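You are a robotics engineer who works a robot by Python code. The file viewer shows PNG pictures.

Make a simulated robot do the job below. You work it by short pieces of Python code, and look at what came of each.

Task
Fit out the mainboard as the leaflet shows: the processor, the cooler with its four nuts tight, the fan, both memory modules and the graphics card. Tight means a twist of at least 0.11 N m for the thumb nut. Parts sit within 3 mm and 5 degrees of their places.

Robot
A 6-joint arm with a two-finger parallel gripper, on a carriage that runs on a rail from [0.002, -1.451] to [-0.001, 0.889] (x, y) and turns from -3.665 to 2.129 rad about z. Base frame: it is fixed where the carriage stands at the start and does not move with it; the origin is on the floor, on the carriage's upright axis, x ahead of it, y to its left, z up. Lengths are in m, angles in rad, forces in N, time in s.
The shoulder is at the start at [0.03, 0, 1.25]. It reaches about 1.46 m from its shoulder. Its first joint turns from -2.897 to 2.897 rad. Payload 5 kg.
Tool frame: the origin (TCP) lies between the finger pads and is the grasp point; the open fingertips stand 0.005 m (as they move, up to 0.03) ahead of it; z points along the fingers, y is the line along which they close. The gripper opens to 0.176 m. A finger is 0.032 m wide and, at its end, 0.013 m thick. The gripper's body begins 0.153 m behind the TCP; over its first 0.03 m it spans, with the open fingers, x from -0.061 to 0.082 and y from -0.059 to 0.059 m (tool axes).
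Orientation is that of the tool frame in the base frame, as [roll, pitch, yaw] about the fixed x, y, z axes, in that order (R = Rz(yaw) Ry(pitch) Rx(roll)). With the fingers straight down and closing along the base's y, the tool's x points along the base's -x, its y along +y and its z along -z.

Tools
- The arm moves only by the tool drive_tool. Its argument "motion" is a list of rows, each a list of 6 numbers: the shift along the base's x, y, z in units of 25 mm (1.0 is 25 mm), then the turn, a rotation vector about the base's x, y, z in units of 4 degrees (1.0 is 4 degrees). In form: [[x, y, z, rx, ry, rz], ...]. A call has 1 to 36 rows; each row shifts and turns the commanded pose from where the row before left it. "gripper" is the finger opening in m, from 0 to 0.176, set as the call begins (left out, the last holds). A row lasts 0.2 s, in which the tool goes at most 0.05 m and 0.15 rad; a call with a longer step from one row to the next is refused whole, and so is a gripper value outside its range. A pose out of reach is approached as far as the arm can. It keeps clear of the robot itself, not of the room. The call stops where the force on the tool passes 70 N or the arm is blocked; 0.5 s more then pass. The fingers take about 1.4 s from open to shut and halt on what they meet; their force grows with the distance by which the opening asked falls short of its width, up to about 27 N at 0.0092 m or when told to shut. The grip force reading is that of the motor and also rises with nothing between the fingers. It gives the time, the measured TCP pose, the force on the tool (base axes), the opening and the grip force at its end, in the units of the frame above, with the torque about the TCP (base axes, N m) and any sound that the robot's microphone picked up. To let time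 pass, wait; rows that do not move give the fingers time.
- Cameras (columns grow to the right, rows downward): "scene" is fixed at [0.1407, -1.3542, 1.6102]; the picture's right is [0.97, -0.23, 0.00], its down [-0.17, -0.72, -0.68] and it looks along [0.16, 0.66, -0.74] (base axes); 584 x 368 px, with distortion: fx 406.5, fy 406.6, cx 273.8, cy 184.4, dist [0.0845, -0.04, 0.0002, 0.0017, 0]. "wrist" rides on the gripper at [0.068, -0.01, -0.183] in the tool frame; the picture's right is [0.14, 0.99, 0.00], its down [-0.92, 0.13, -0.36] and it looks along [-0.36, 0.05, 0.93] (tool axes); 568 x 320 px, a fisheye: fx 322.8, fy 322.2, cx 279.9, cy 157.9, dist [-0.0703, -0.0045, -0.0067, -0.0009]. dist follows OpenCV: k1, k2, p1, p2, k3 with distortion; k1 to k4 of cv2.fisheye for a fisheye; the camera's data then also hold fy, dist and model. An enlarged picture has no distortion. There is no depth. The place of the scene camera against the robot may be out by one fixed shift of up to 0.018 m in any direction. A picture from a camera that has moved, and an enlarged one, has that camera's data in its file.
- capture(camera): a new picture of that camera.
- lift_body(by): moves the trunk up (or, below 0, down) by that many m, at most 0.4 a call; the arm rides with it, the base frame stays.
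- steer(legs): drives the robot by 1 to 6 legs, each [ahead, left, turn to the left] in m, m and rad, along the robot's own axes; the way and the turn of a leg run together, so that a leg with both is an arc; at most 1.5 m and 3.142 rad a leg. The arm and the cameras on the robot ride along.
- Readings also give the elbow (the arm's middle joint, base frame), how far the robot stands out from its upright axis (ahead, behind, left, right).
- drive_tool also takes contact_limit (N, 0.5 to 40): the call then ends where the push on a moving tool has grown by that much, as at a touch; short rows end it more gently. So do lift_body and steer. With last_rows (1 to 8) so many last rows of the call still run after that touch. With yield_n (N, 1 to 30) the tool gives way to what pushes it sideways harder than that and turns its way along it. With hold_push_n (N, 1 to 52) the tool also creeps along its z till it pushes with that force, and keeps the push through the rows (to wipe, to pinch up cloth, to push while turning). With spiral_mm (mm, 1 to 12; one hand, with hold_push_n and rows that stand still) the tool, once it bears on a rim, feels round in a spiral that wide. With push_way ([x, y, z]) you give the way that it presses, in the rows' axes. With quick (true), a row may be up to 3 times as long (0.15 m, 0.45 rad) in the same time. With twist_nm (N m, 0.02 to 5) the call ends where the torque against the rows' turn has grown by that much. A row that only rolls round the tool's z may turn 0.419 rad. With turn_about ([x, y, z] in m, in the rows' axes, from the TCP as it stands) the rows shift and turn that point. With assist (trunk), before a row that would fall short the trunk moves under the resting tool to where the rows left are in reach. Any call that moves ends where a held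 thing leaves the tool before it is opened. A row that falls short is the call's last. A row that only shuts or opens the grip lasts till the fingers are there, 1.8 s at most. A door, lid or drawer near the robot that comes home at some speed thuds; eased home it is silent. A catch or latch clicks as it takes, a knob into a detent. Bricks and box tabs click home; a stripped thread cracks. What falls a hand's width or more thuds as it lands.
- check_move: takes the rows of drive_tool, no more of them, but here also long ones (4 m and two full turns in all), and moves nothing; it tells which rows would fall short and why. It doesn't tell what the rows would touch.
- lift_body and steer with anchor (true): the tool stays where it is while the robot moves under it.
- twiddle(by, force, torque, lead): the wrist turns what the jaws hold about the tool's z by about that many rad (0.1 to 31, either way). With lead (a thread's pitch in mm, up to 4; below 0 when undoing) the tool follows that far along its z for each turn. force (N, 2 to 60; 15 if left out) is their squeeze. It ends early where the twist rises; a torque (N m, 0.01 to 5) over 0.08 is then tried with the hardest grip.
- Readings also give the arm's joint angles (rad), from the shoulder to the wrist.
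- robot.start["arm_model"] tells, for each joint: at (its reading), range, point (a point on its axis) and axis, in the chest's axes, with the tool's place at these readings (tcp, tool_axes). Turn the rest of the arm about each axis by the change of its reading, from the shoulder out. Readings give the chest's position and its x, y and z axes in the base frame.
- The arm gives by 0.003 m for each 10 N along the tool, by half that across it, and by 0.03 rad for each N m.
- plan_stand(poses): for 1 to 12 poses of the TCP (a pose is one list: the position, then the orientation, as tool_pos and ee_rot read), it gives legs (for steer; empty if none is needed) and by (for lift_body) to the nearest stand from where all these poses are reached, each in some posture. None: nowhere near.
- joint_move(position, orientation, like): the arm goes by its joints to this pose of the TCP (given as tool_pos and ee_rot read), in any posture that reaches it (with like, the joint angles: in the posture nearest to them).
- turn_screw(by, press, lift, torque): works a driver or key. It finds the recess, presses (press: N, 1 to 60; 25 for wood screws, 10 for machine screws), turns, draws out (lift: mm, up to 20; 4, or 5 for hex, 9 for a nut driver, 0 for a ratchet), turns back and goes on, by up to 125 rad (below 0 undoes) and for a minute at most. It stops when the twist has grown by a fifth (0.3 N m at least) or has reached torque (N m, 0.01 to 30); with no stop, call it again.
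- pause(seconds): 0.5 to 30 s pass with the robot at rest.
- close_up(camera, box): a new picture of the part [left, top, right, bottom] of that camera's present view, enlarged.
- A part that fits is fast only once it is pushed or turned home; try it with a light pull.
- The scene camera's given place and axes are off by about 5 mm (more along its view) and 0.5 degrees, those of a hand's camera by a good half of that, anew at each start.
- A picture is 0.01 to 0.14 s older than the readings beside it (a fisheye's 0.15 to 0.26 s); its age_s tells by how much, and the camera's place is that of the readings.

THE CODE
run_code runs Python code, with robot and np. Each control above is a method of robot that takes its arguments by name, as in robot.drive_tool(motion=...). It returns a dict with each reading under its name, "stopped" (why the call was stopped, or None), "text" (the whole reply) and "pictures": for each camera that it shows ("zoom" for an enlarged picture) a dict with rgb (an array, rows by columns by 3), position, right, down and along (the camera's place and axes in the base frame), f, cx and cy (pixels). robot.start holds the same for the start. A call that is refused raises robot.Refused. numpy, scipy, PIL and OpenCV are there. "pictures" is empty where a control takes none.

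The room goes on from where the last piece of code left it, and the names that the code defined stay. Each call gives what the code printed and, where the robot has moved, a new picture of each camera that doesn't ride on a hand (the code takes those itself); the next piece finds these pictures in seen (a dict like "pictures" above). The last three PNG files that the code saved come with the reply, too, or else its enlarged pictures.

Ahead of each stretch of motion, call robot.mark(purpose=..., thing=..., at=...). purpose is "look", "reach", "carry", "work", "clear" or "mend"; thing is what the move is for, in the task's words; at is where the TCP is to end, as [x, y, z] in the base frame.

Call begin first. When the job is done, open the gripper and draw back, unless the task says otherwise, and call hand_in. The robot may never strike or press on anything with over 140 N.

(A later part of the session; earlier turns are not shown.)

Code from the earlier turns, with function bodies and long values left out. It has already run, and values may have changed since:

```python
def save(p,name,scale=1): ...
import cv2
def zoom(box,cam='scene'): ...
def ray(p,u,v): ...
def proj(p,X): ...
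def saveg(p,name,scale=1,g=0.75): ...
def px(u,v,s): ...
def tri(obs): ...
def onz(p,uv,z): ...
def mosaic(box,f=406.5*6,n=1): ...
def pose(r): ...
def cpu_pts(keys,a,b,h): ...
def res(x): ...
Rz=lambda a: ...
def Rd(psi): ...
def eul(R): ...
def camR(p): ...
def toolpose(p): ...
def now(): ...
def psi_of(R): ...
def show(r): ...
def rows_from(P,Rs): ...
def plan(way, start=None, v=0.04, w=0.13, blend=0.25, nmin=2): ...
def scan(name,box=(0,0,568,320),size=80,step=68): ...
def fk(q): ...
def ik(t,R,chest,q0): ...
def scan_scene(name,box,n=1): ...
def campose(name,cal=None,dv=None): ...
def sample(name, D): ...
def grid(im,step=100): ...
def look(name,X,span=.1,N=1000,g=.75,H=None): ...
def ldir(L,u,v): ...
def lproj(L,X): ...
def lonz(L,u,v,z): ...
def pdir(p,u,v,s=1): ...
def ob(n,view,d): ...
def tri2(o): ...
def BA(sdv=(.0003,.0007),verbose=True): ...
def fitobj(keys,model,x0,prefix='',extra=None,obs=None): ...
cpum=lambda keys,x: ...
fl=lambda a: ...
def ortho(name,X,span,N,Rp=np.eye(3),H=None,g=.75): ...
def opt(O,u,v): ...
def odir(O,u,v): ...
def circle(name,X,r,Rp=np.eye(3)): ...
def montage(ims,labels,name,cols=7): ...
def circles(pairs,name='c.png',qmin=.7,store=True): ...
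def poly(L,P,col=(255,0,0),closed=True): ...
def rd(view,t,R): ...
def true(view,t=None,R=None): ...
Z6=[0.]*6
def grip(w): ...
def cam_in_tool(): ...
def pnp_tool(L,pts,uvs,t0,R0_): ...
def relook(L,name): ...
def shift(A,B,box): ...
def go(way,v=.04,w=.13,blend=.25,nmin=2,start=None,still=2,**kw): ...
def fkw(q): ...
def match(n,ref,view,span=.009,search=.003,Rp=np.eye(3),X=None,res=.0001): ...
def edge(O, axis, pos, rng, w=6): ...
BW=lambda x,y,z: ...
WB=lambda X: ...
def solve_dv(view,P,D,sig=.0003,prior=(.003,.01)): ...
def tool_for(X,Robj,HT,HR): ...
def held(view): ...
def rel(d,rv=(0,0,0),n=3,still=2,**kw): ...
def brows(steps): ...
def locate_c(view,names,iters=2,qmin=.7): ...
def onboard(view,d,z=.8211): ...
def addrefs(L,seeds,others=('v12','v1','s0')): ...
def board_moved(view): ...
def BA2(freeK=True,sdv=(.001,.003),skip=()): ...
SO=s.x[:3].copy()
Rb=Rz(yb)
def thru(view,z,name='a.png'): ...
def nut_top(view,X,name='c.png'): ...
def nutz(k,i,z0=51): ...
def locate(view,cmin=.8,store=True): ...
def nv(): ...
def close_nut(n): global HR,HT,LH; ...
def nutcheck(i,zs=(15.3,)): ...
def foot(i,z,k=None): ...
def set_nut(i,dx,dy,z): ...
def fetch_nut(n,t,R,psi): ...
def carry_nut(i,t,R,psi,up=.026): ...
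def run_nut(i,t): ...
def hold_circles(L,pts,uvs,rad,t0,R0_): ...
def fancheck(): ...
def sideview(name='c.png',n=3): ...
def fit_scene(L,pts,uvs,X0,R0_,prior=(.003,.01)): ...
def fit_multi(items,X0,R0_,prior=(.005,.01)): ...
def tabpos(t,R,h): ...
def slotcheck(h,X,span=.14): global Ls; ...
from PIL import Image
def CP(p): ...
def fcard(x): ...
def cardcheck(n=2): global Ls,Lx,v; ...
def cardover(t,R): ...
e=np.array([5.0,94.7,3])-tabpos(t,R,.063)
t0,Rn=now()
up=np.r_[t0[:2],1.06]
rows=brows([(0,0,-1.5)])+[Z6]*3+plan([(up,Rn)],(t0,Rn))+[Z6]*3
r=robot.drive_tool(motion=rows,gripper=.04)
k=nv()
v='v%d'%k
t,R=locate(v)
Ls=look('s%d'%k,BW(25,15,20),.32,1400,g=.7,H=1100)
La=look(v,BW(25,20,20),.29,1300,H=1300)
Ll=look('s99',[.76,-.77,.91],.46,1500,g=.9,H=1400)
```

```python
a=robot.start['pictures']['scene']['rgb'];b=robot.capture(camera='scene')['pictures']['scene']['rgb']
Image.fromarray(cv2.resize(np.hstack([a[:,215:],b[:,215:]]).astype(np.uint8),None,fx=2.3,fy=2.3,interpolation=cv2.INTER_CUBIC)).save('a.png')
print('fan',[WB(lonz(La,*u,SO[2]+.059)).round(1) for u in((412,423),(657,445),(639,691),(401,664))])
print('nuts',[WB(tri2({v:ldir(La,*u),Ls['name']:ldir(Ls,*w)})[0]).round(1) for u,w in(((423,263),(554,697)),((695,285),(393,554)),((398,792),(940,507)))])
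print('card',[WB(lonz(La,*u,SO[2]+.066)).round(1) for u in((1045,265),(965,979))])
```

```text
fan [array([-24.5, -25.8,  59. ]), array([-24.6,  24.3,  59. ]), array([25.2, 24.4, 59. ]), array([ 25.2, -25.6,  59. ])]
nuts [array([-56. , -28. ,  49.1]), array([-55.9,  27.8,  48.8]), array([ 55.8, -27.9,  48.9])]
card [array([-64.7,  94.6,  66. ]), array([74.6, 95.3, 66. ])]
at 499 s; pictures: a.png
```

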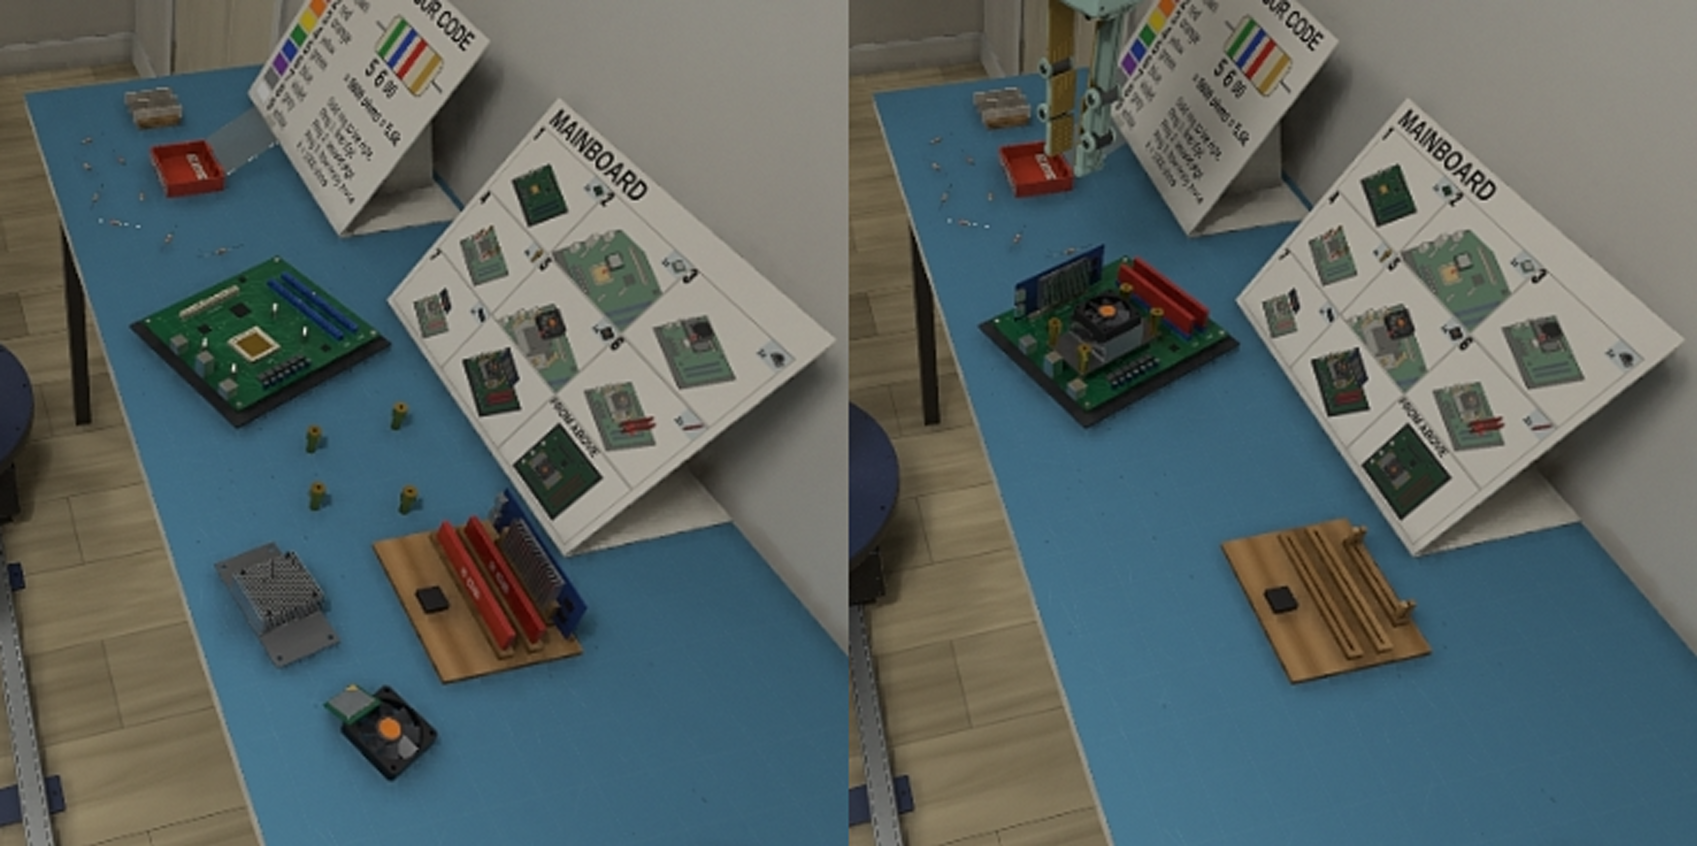

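Request:
hand_in()

```text
Handed in.
```

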